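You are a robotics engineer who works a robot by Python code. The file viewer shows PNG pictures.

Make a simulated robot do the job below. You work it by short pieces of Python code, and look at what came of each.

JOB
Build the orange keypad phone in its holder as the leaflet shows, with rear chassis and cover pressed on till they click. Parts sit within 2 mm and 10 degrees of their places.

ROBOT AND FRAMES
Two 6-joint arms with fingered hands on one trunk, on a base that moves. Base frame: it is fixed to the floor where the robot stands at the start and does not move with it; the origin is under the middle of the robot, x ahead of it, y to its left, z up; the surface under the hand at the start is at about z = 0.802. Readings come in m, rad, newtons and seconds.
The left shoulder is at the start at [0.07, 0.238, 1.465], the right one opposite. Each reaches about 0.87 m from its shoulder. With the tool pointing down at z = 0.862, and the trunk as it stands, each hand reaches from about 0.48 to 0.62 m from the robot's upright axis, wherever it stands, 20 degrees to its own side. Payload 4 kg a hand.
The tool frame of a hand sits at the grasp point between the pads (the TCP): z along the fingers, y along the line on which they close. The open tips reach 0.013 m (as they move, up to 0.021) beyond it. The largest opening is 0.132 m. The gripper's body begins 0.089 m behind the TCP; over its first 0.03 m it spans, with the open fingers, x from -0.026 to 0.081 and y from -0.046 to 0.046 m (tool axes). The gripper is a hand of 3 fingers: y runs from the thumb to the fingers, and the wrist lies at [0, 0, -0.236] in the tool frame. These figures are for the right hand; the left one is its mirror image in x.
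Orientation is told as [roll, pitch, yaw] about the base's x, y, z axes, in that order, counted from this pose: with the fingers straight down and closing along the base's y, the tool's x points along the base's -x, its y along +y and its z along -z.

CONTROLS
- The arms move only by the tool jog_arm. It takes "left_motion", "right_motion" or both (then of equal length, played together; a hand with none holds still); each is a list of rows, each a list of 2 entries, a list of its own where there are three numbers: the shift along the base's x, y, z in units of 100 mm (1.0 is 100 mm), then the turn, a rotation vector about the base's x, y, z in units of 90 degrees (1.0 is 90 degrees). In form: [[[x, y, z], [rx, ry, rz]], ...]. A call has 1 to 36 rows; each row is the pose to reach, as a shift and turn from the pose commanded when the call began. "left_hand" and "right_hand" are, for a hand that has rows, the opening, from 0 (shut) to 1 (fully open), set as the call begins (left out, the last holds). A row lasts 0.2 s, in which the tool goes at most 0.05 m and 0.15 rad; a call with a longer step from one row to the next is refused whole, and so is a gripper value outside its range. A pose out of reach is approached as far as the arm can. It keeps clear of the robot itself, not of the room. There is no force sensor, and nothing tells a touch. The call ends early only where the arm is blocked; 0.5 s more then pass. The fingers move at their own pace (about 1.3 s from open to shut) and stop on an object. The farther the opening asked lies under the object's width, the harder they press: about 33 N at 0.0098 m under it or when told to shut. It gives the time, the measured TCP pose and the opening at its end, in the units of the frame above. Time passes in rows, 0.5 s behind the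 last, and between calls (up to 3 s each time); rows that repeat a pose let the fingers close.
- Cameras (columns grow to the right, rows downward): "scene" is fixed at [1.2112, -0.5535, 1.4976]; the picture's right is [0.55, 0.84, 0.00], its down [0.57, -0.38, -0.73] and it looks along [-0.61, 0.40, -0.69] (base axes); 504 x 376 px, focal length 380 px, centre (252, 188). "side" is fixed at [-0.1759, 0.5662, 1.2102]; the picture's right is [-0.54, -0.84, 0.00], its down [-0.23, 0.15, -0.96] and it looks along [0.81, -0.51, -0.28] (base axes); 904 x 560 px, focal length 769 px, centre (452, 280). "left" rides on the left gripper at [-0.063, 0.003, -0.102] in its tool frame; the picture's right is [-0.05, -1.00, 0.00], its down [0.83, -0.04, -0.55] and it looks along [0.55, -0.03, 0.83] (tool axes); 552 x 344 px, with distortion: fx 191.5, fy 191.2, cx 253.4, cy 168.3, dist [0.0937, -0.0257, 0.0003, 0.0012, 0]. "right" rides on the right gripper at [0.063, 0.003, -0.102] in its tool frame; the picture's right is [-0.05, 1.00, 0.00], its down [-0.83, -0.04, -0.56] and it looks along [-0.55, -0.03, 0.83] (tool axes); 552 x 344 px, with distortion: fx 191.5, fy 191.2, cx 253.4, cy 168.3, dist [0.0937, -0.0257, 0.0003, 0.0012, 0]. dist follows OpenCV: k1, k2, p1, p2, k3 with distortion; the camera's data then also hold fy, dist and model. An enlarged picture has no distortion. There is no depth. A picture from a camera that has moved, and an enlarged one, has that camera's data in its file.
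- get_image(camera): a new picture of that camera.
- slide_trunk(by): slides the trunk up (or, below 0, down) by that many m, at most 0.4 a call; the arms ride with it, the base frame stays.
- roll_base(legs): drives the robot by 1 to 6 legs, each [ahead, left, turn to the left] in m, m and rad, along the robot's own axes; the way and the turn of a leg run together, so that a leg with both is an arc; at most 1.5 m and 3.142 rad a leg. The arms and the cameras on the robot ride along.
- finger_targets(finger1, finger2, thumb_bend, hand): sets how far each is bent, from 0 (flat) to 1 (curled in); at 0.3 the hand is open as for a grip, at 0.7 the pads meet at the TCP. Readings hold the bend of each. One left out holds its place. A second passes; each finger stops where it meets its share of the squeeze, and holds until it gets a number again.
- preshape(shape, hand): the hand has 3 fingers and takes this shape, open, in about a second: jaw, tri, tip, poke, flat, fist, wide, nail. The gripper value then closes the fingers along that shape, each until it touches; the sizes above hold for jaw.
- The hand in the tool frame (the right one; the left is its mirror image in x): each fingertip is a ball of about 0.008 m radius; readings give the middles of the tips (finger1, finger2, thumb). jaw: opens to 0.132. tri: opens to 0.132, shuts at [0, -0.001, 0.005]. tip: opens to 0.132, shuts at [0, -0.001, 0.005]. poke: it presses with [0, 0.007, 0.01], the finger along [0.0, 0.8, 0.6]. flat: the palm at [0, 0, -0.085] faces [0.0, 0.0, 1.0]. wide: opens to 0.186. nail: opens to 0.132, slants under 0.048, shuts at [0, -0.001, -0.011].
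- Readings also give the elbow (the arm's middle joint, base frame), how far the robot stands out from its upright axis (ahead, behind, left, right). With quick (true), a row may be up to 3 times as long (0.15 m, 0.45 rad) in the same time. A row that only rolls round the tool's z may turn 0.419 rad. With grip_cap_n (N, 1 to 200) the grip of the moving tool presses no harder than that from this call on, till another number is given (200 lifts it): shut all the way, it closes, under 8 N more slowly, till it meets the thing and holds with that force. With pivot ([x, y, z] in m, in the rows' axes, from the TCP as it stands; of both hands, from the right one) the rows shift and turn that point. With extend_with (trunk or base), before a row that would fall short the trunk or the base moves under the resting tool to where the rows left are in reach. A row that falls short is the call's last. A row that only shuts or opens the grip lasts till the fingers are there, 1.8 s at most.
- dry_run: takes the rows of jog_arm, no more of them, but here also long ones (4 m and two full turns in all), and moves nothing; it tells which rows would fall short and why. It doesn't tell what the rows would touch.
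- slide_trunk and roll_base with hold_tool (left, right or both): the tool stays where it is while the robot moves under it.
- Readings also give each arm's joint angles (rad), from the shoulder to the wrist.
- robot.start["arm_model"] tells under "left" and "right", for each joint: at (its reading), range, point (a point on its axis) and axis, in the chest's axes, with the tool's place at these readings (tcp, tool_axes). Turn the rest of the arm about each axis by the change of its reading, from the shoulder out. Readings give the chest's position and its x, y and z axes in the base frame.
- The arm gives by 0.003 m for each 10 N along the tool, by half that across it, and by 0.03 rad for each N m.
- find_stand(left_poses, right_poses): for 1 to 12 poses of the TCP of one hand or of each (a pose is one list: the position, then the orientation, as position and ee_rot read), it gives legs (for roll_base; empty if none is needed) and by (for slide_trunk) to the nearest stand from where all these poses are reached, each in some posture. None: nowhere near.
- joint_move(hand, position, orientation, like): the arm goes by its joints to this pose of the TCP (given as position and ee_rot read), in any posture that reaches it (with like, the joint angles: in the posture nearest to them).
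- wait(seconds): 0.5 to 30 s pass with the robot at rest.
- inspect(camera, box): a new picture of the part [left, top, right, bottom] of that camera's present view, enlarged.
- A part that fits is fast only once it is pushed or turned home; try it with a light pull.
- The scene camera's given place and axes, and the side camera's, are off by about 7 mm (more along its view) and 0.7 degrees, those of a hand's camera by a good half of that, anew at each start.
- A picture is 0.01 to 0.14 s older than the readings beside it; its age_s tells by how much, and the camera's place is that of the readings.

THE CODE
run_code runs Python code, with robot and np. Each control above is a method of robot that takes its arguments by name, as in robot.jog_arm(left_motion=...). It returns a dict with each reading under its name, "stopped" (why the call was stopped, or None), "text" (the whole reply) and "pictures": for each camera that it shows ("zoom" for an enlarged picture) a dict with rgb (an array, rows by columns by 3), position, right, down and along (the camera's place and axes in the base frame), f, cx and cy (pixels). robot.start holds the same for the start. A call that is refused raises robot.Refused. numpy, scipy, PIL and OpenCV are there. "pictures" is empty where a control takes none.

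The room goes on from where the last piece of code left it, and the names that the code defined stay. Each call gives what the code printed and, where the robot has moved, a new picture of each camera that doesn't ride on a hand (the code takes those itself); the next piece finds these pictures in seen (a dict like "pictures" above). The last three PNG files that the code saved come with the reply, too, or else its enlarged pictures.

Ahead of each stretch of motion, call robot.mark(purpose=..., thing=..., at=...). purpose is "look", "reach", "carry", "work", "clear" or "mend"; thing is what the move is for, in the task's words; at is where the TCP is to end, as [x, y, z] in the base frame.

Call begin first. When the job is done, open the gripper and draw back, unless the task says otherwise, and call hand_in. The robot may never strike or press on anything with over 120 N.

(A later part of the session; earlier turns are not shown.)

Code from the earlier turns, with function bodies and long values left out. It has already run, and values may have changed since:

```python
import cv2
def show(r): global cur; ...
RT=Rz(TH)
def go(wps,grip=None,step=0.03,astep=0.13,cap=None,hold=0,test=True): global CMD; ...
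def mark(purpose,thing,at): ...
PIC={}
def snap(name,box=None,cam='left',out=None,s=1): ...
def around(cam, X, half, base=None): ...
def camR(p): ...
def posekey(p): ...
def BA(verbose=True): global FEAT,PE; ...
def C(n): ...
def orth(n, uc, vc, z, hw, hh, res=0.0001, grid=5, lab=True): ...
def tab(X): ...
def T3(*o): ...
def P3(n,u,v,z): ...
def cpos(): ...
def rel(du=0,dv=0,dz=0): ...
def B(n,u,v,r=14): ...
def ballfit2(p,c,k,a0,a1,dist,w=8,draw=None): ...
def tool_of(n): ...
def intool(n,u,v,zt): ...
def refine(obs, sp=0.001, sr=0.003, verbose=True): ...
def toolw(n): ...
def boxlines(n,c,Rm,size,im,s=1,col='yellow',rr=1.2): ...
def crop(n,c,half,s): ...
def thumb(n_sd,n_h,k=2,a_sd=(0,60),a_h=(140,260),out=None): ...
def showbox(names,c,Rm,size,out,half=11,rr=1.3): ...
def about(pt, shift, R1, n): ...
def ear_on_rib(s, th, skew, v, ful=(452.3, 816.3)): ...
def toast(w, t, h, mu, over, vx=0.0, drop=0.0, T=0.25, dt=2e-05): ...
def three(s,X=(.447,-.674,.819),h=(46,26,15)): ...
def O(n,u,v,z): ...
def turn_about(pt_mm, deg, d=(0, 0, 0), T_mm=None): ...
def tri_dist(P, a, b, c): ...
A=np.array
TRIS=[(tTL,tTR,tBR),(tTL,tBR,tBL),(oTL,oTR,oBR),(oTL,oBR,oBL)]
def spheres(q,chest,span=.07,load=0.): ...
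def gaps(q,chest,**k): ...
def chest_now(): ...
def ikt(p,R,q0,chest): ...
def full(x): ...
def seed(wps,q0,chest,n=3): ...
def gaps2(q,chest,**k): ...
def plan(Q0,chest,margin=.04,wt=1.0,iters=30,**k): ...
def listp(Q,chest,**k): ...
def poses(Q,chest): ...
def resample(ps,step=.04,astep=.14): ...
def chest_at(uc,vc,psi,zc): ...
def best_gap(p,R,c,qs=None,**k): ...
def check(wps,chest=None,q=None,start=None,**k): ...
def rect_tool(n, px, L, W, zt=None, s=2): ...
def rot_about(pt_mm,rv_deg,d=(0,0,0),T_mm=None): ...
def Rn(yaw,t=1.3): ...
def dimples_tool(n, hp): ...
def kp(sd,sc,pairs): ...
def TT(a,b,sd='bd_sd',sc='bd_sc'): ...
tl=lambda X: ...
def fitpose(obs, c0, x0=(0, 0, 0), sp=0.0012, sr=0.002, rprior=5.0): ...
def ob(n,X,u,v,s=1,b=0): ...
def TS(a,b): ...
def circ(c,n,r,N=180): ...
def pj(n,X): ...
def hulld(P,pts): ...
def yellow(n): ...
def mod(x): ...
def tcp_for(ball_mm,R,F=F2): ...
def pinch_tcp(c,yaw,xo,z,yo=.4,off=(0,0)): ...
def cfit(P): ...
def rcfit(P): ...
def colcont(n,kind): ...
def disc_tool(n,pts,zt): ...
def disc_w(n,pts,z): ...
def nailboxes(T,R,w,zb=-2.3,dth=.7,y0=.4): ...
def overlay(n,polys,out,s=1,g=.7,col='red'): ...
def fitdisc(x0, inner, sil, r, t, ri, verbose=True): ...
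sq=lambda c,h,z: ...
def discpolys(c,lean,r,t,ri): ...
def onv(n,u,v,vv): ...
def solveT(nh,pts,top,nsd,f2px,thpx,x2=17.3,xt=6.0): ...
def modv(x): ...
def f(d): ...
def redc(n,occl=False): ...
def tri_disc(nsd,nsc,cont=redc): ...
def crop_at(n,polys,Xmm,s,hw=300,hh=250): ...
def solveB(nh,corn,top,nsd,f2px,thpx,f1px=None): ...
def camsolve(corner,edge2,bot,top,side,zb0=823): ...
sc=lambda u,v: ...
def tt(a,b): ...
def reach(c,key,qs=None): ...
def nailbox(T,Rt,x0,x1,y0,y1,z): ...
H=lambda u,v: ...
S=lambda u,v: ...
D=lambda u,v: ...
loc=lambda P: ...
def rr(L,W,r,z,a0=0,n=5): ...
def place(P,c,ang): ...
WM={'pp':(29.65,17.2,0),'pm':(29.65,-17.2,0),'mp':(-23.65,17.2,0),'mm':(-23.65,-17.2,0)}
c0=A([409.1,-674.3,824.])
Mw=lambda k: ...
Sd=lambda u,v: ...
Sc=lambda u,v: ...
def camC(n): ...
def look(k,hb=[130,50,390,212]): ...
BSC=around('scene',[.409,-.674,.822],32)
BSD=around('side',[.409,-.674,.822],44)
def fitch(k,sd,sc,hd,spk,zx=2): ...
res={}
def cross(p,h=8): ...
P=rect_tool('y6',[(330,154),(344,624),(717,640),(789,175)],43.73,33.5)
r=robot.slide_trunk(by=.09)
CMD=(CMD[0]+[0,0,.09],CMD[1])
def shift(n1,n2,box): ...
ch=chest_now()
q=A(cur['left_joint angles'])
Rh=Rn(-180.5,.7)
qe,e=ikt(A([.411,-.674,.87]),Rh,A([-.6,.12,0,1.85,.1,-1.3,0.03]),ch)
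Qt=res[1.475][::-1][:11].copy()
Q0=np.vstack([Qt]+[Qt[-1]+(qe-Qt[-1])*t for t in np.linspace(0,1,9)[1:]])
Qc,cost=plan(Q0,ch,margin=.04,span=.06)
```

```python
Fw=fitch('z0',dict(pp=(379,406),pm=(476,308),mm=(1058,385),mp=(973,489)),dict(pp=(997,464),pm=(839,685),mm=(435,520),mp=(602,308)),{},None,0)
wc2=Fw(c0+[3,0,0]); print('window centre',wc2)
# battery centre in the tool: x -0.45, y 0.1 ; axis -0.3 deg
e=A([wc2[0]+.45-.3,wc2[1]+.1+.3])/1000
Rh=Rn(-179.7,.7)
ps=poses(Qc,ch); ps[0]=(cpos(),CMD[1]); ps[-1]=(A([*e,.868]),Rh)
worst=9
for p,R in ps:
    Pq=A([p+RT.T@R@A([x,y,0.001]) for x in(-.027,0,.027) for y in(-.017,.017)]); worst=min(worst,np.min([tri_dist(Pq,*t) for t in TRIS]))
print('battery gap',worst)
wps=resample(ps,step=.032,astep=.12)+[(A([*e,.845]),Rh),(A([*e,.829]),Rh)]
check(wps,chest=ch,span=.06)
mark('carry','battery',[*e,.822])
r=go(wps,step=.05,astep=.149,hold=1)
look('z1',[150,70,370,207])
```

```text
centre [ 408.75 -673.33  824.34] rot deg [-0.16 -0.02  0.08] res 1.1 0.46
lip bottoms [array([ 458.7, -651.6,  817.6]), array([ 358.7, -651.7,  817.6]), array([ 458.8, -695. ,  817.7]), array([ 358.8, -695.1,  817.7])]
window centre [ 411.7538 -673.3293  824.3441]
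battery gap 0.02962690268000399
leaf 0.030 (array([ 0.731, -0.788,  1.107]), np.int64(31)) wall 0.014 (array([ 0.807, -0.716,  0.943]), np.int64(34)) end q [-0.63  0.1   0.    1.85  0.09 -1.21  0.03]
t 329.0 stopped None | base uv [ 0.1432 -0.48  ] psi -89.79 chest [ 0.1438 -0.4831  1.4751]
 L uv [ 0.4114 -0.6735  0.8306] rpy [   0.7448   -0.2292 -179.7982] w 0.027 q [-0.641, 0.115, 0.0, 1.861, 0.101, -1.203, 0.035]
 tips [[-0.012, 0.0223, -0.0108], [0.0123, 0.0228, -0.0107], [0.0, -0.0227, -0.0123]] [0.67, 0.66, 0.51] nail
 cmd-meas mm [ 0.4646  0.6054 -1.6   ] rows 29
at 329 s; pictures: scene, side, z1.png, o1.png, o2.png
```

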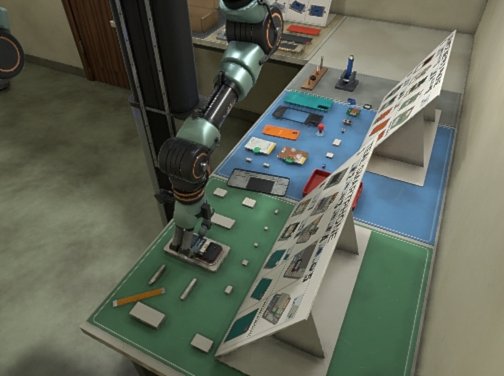

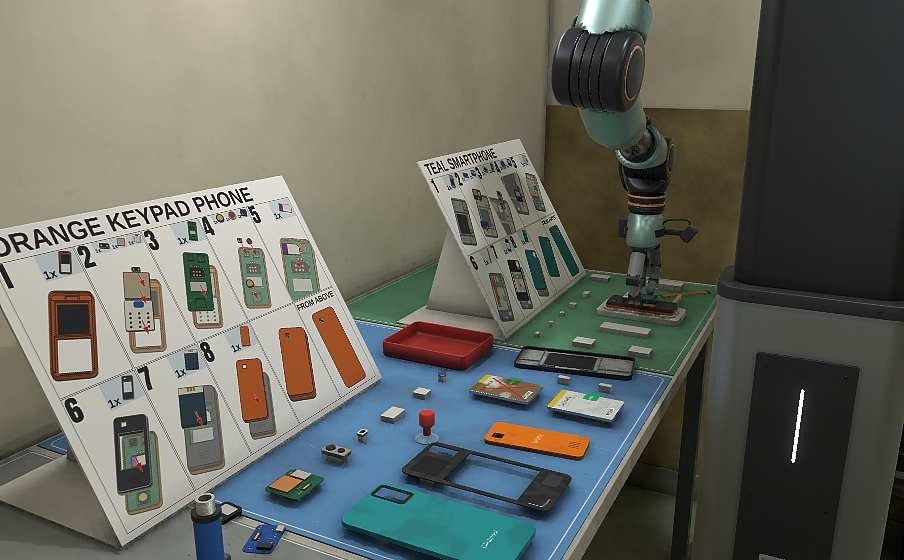

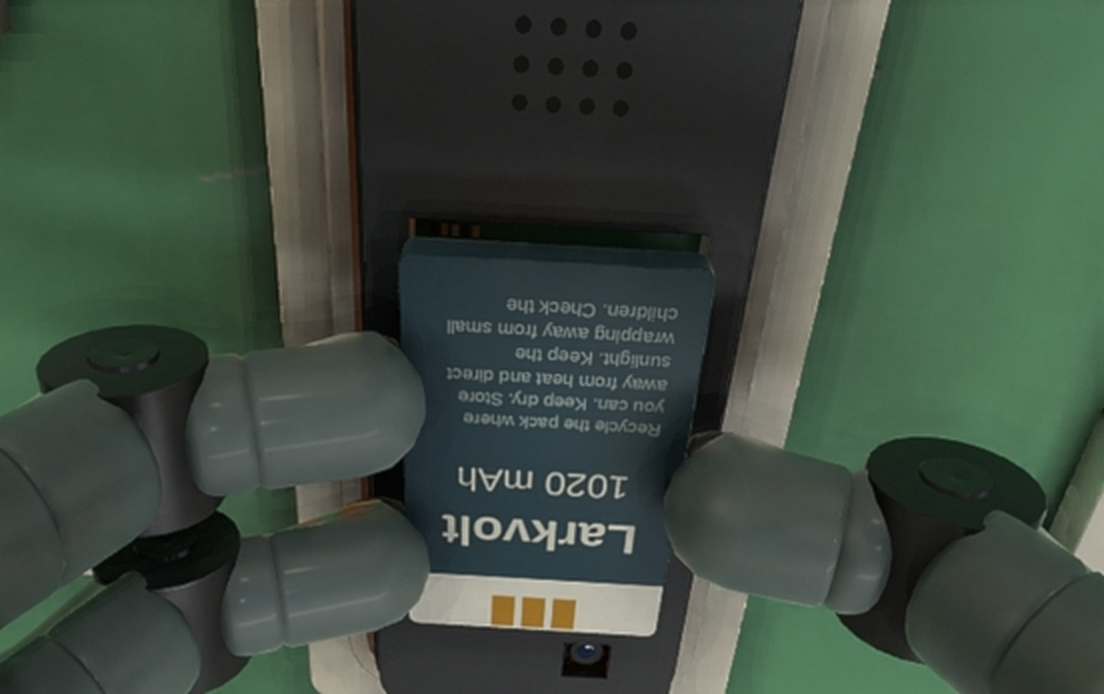

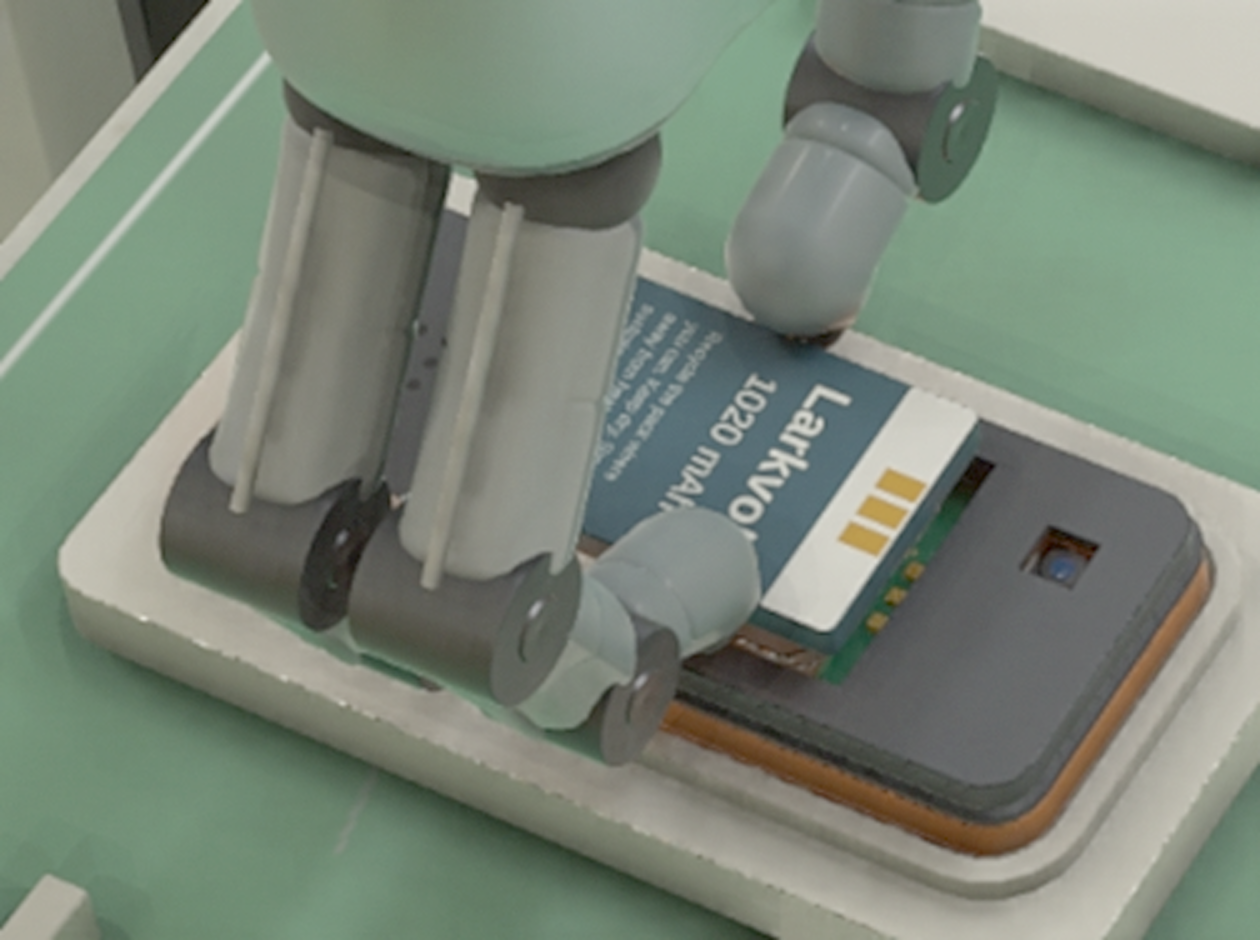

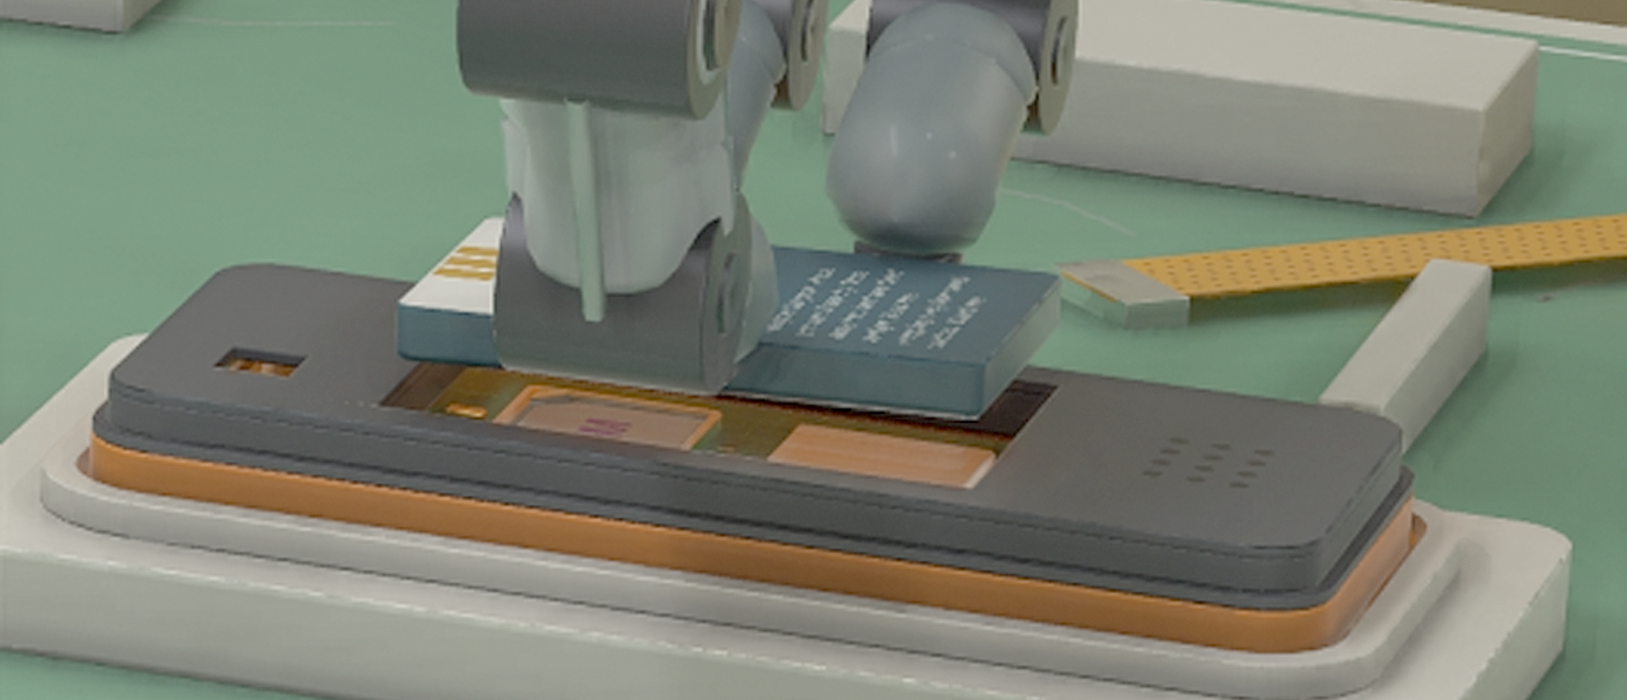

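```python
b0=A([411.75,-673.33,830.]); BM={'pp':(26.35,16.75,0),'pm':(26.35,-16.75,0),'mp':(-26.35,16.75,0),'mm':(-26.35,-16.75,0)}
def fitb(k,sd,sc,hd,fix,zx=0):
    obs=[(k+'sd',b0+BM[n],u/1.8,(v+200)/1.8) for n,(u,v) in sd.items()]+[(k+'sc',b0+BM[n],u/2.5,v/2.5) for n,(u,v) in sc.items()]+[(k,b0+BM[n],u/2,v/2) for n,(u,v) in hd.items()]
    obs+=[(k,Fw(c0+A(X)),u/2,v/2,1) for X,(u,v) in fix]
    return fitpose(obs,b0,x0=(0,0,zx))
Fb=fitb('z1',dict(pp=(393,305),mp=(986,364),mm=(1064,274),pm=(486,216)),dict(pp=(981,411),pm=(827,635)),dict(mm=(399,253),mp=(717,267),pp=(654,637),pm=(412,622)),
 [((-44.7,-5.45,0),(523,24)),((-44.7,5.45,0),(628,30)),(WM['mm'],(409,217)),(WM['mp'],(711,235))],5)
print('bottom centre',Fb(b0+[0,0,-4.8]),'window',wc2)
T,R=tool_of('z1'); Tt=RT.T@T*1000+RT.T@PE[posekey(PIC['z1'])][:3]*1000; print('tool',Tt,cpos()*1000)
pol=[Fb(b0+rr(52.7,33.5,1.3,0)),Fb(b0+rr(52.7,33.5,1.3,-4.8)),A([Fw(Mw(k)) for k in('pp','pm','mm','mp')])]
overlay('z1sd',pol,None,s=2.6,g=.55).crop((450,550,1650,1050)).save('o2.png')
```

```text
centre [ 411.52 -673.68  834.42] rot deg [1.05 1.74 0.57] res 1.6 0.69
bottom centre [ 411.3736 -673.59    829.6184] window [ 411.7538 -673.3293  824.3441]
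tool [ 412.0026 -673.3606  830.5337] [ 411.9038 -672.9293  829.    ]
at 329 s; pictures: o2.png
```

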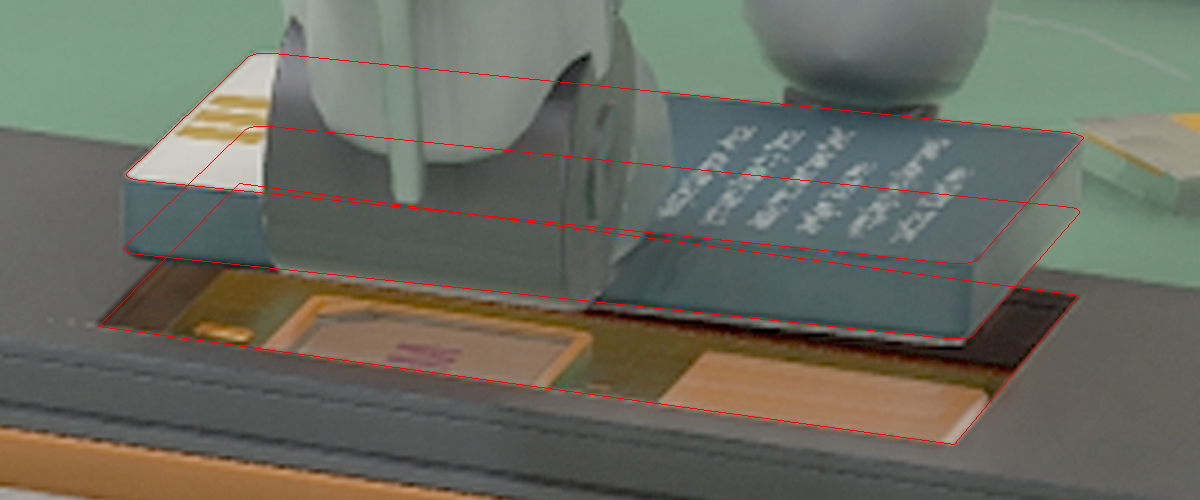

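```python
p,R=rot_about([411.37,-673.59,829.6],[-1.1,-1.6,-.5],d=(.38,.26,-4.4),T_mm=Tt)
go([(p,R)],hold=1)
look('z2',[150,70,370,207])
```

```text
t 329.7 stopped None | base uv [ 0.1432 -0.48  ] psi -89.79 chest [ 0.1436 -0.4831  1.4751]
 L uv [ 0.4123 -0.6738  0.8262] rpy [   1.7189    1.7189 -180.2566] w 0.027 q [-0.646, 0.084, 0.0, 1.85, 0.038, -1.173, 0.03]
 tips [[-0.012, 0.0223, -0.0108], [0.0123, 0.0228, -0.0107], [0.0, -0.0227, -0.0123]] [0.67, 0.66, 0.51] nail
 cmd-meas mm [-0.0561  1.164  -1.5872] rows 2
at 330 s; pictures: scene, side, z2.png, o1.png, o2.png
```

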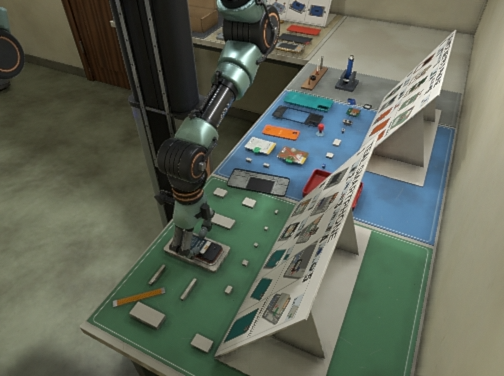

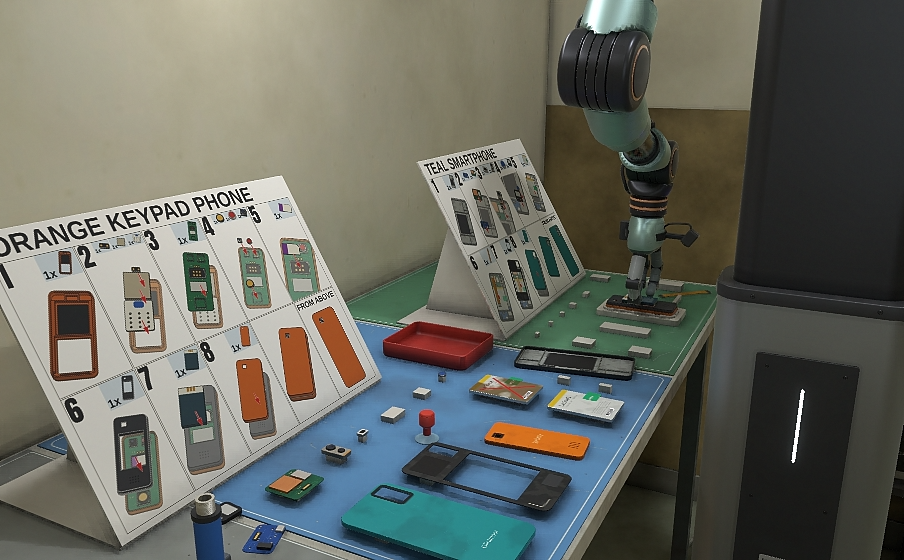

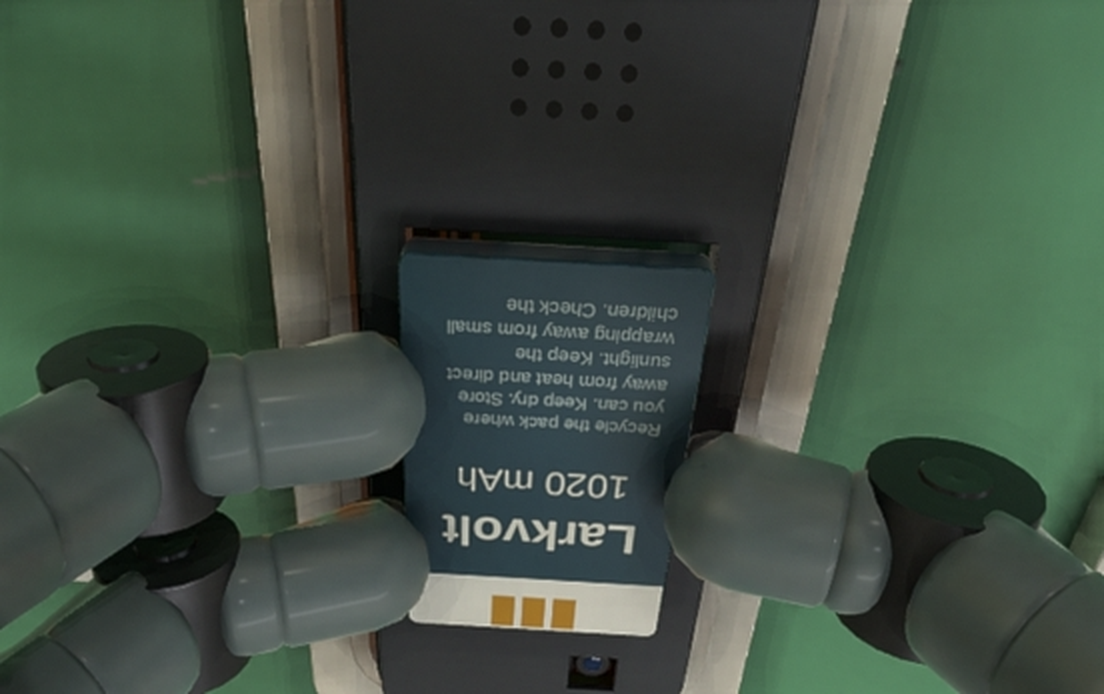

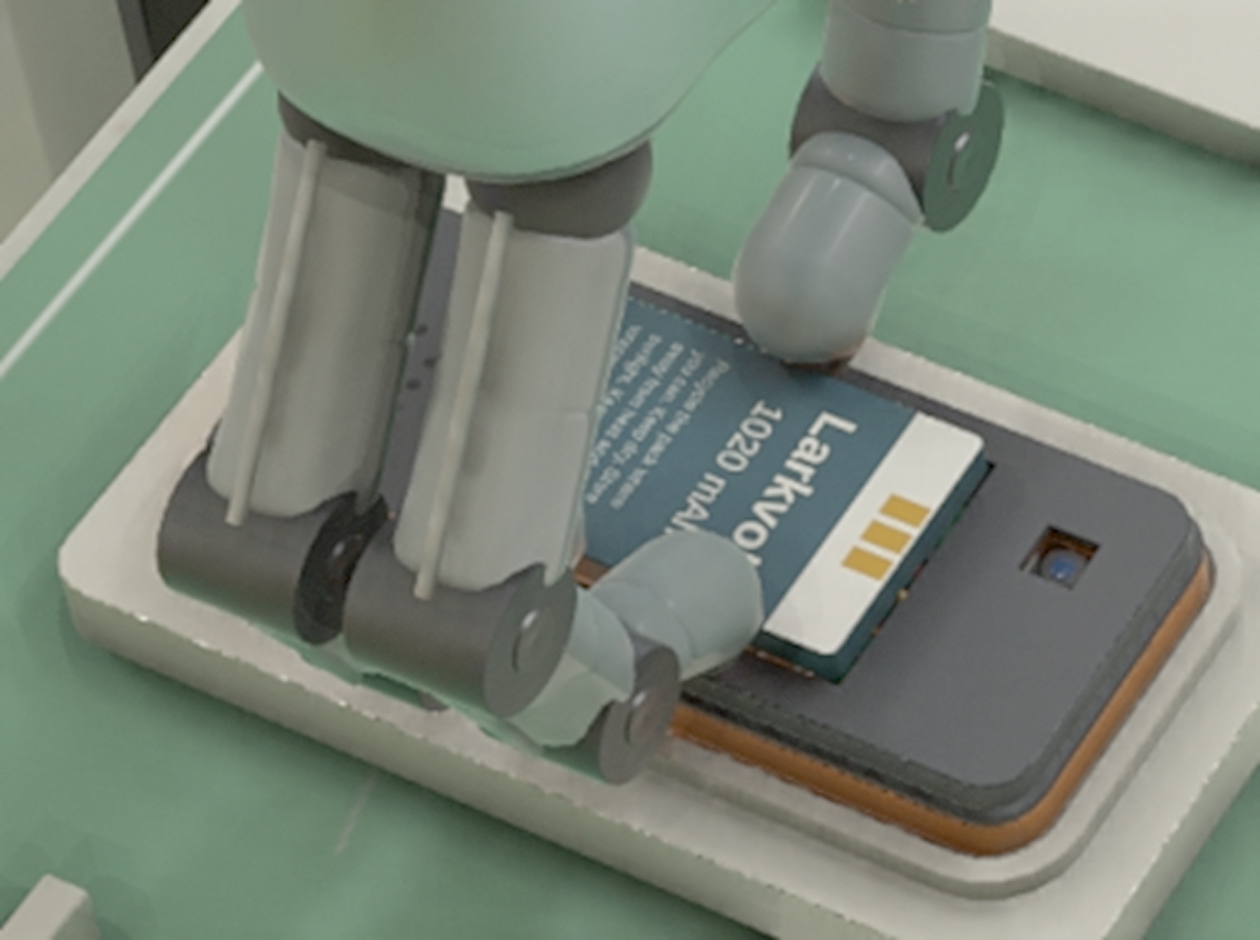

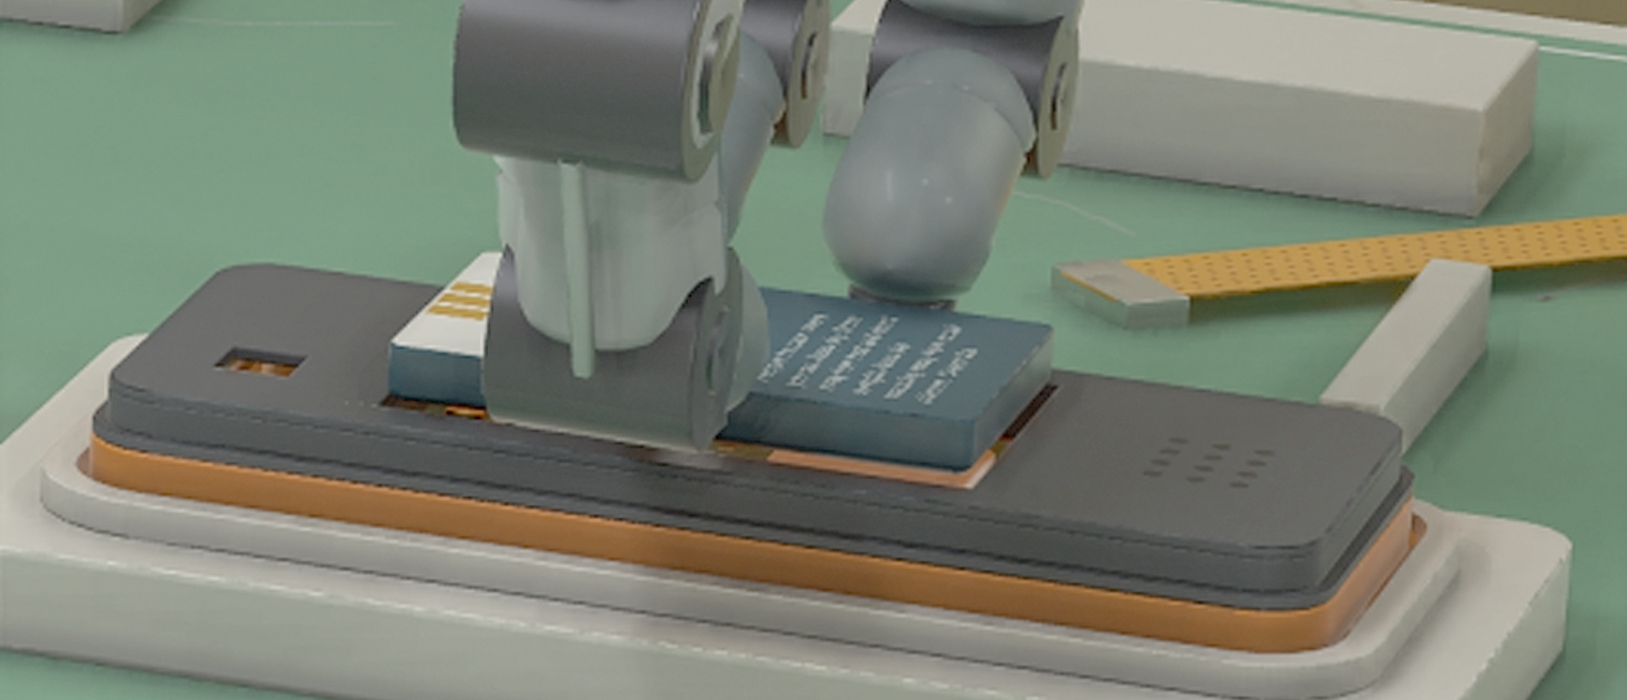

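```python
Fb=fitb('z2',dict(pp=(384,345),mp=(976,417),mm=(1056,324),pm=(480,251)),dict(pp=(988,438),pm=(831,659)),dict(mm=(399,253),mp=(717,267),pp=(654,637),pm=(412,622)),
 [((-44.7,-5.45,0),(521,26)),((-44.7,5.45,0),(633,32)),(WM['mm'],(405,227)),(WM['mp'],(720,244))],0)
print('bottom centre',Fb(b0+[0,0,-4.8]),'window',wc2)
T,R=tool_of('z2'); Tt=RT.T@T*1000+RT.T@PE[posekey(PIC['z2'])][:3]*1000; print('tool',Tt,cpos()*1000)
```

```text
centre [ 412.02 -673.9   830.06] rot deg [0.45 0.44 0.19] res 1.9 0.85
bottom centre [ 411.9834 -673.8622  825.2649] window [ 411.7538 -673.3293  824.3441]
tool [ 412.6922 -673.6349  826.007 ] [ 412.2596 -672.6566  824.6128]
at 330 s; pictures: none, as the robot has not moved
```

```python
p1,R1=rot_about([412,-673.9,825.3],[-.3,-.3,-.1],d=(-.25,.5,-.2),T_mm=Tt)
go([(p1,R1),(p1-[0,0,.0015],R1),(p1-[0,0,.0036],R1)],hold=1)
look('z3',[150,70,370,207])
```

```text
t 330.5 stopped None | base uv [ 0.1432 -0.48  ] psi -89.79 chest [ 0.1439 -0.483   1.4752]
 L uv [ 0.4119 -0.6728  0.8214] rpy [   2.1199    1.9481 -180.1993] w 0.0276 q [-0.646, 0.079, 0.0, 1.836, 0.03, -1.154, 0.03]
 tips [[-0.012, 0.0223, -0.0108], [0.0123, 0.0228, -0.0107], [0.0, -0.0227, -0.0123]] [0.67, 0.66, 0.51] nail
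 cmd-meas mm [ 0.109   0.6059 -0.585 ] rows 4
at 331 s; pictures: scene, side, z3.png, o1.png, o2.png
```

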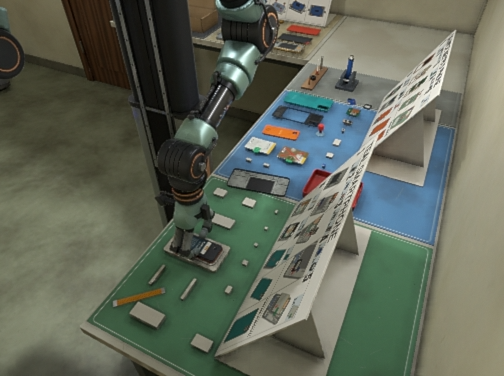

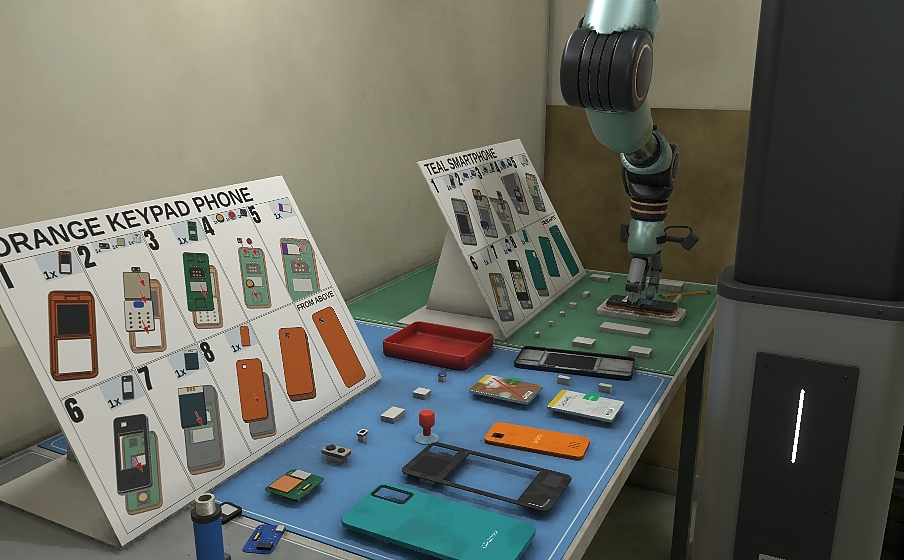

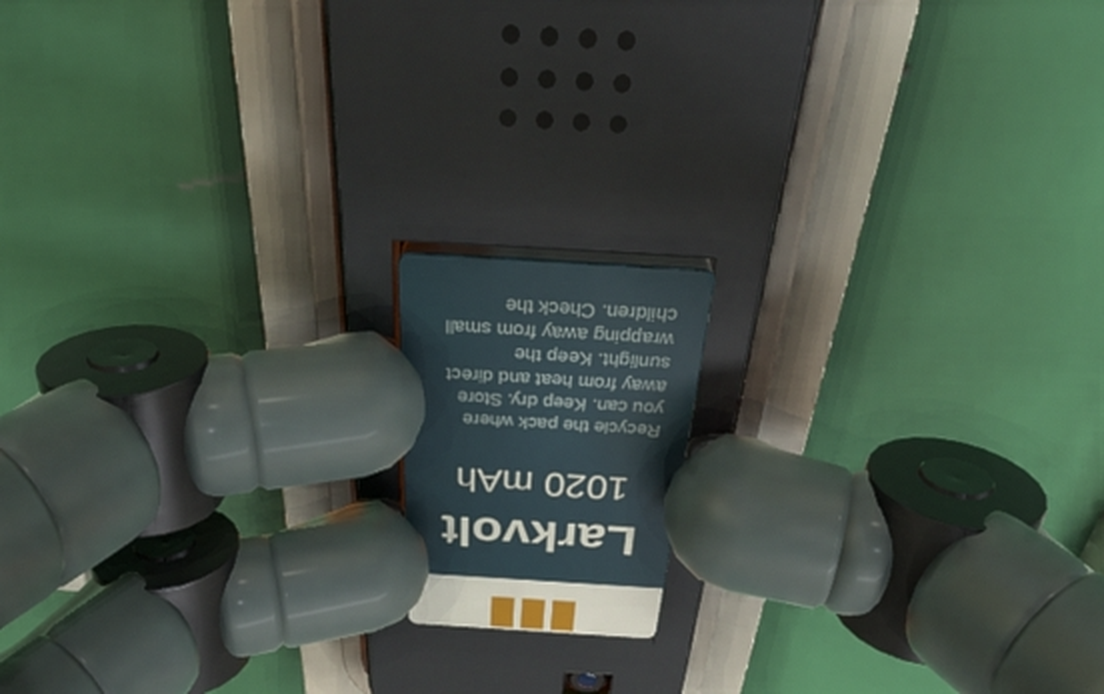

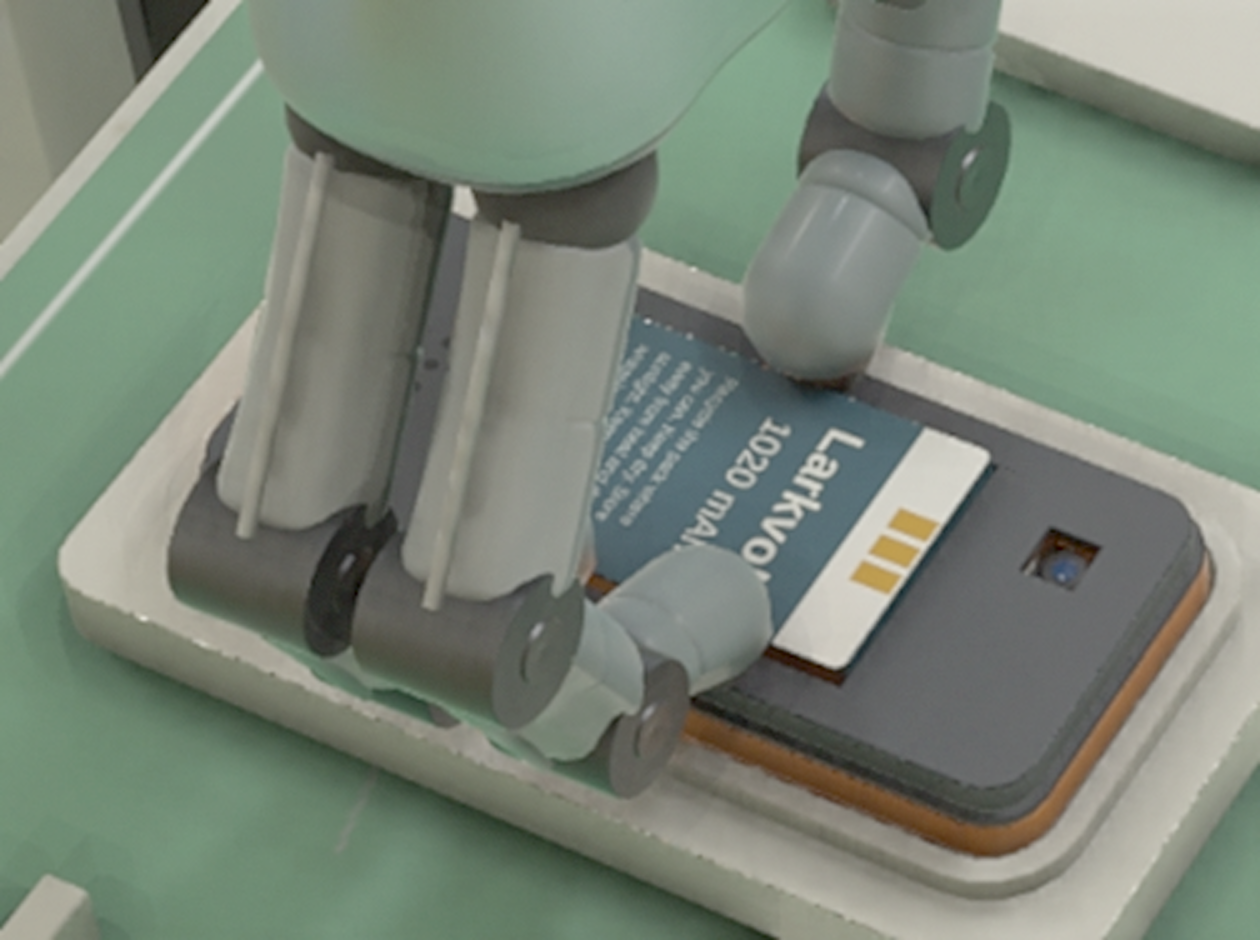

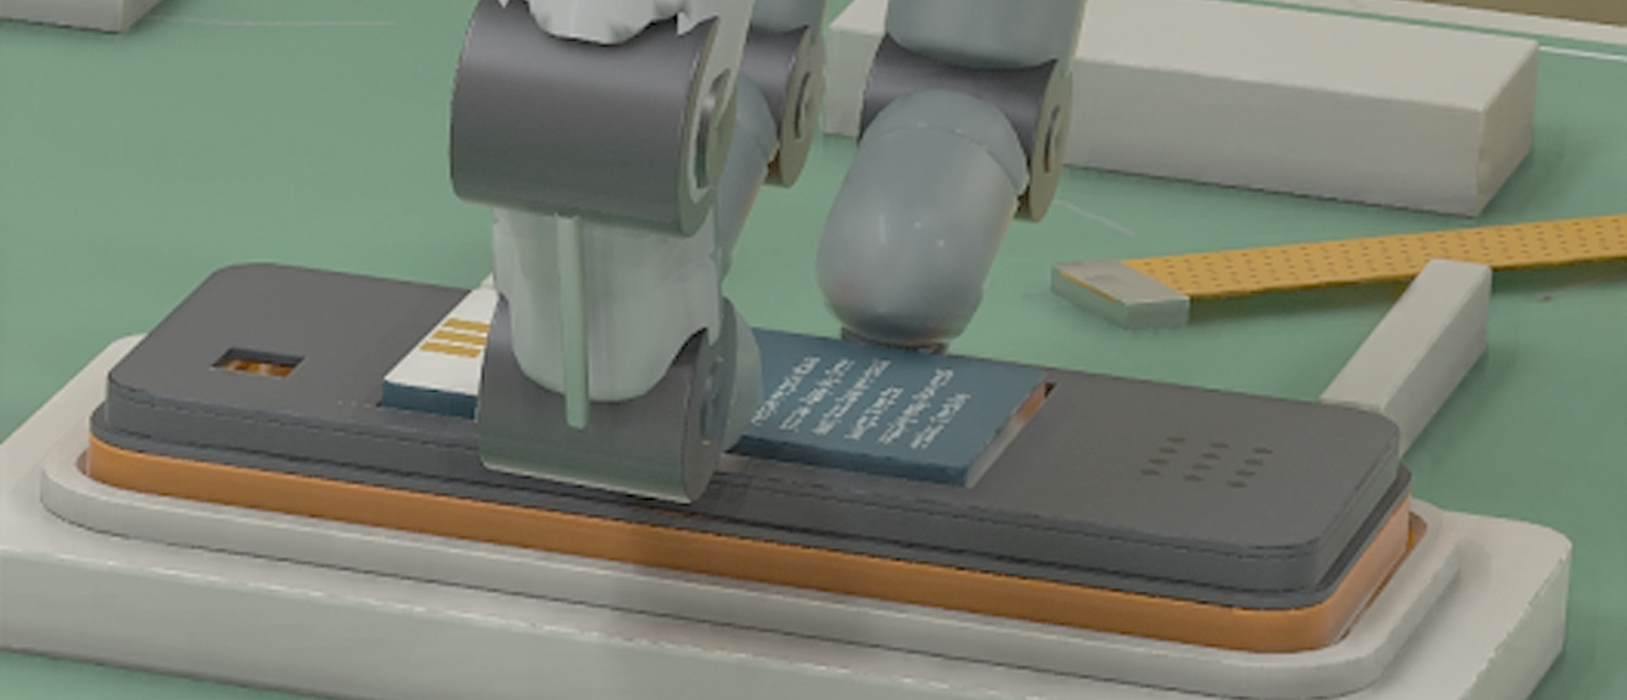

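```python
mark('clear','battery',rel(0,0,20))
go([(rel(-.2,-.2,0),None),(rel(-.2,-.2,.2),None),(rel(-.2,-.2,4),None),(rel(0,0,20),None)],grip=.245,step=.018)
look('z4',[150,70,370,207])
```

```text
t 332.2 stopped None | base uv [ 0.1432 -0.48  ] psi -89.79 chest [ 0.144  -0.4828  1.4751]
 L uv [ 0.4125 -0.6715  0.8408] rpy [   2.1772    2.0054 -180.142 ] w 0.0325 q [-0.674, 0.087, 0.0, 1.913, 0.033, -1.201, 0.037]
 tips [[-0.0124, 0.0237, -0.0115], [0.0122, 0.0247, -0.0103], [-0.0001, -0.0261, -0.0113]] [0.65, 0.64, 0.48] nail
 cmd-meas mm [-0.5175 -0.6501  0.015 ] rows 4
at 332 s; pictures: scene, side, z4.png, o1.png, o2.png
```

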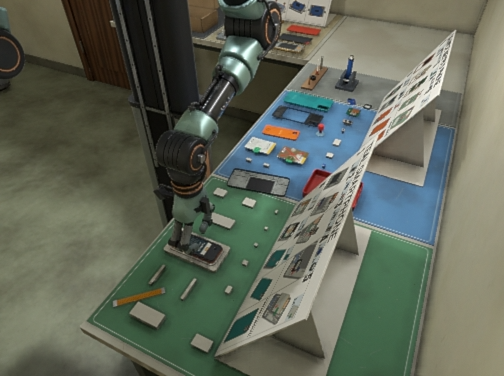

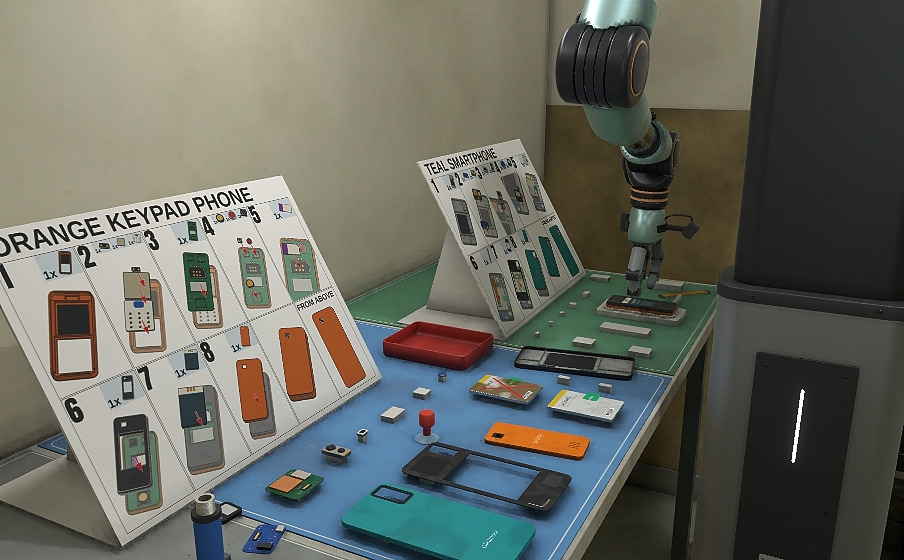

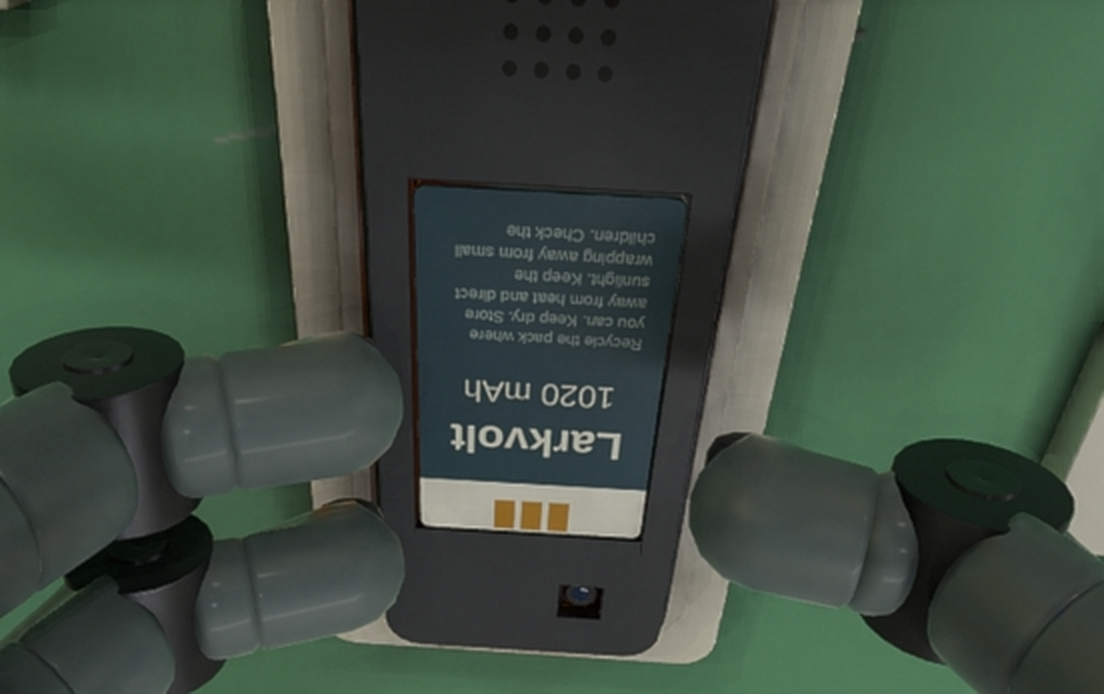

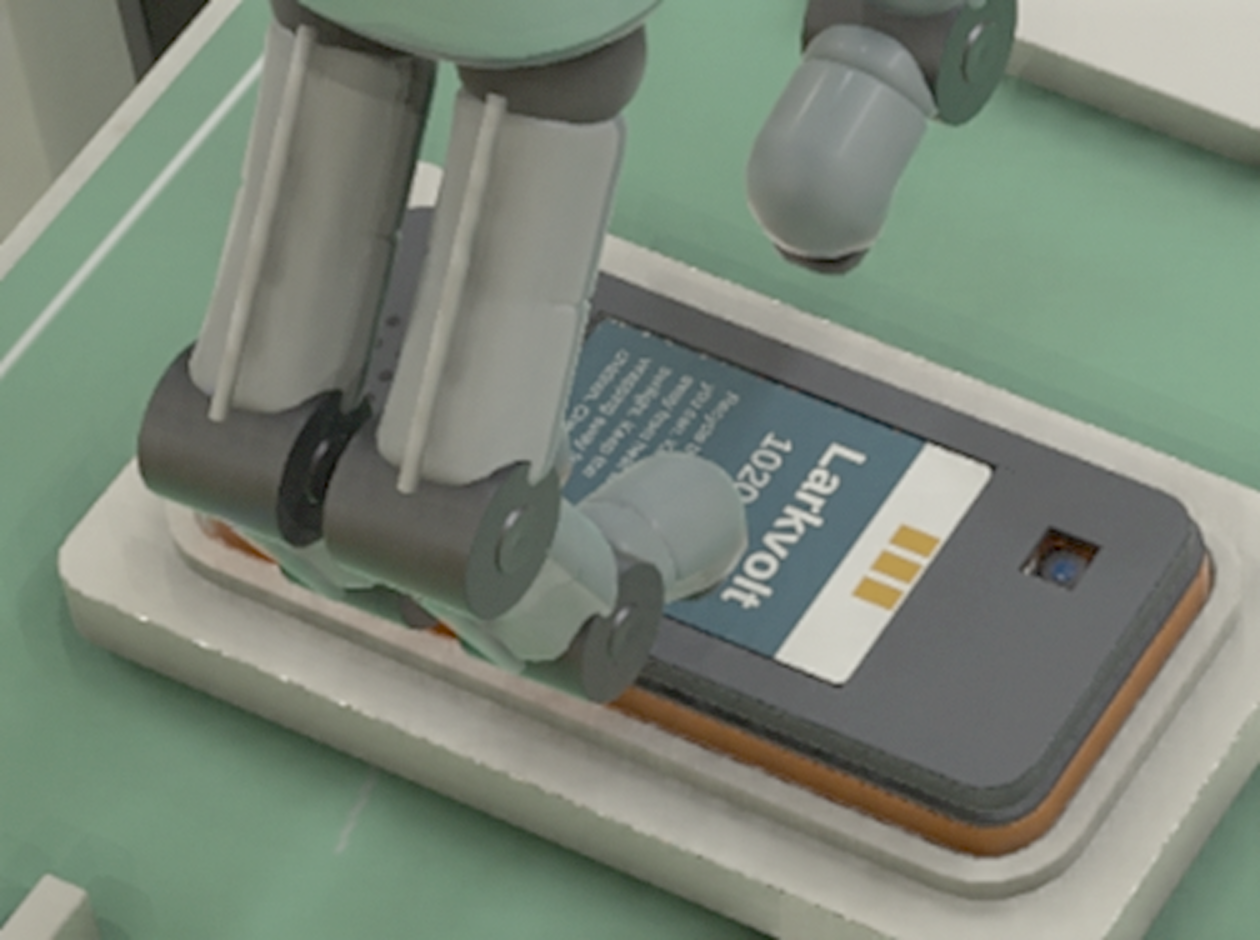

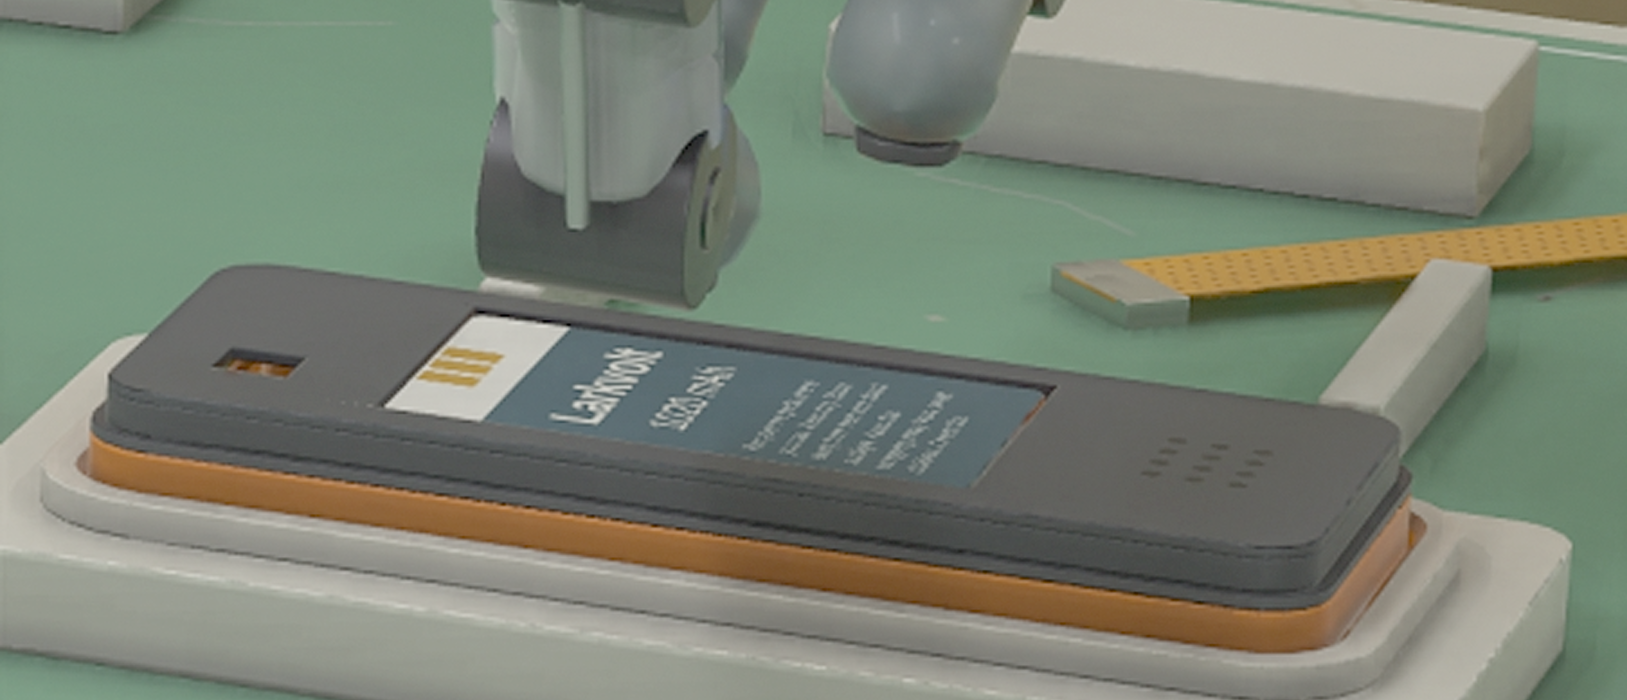

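```python
snap('cv_sd',around('side',[.407,-.169,.81],66),'side'); overlay('cv_sd',[],'o1.png',s=1.6,g=.7)
snap('cv_sc',around('scene',[.407,-.169,.81],24),'scene'); overlay('cv_sc',[],'o2.png',s=2.5,g=.7)
snap('cv_sd2',around('side',[.407,-.169,.81],170),'side'); overlay('cv_sd2',[],'o3.png',s=1.3,g=.7)
```

```text
at 332 s; pictures: o1.png, o2.png, o3.png
```

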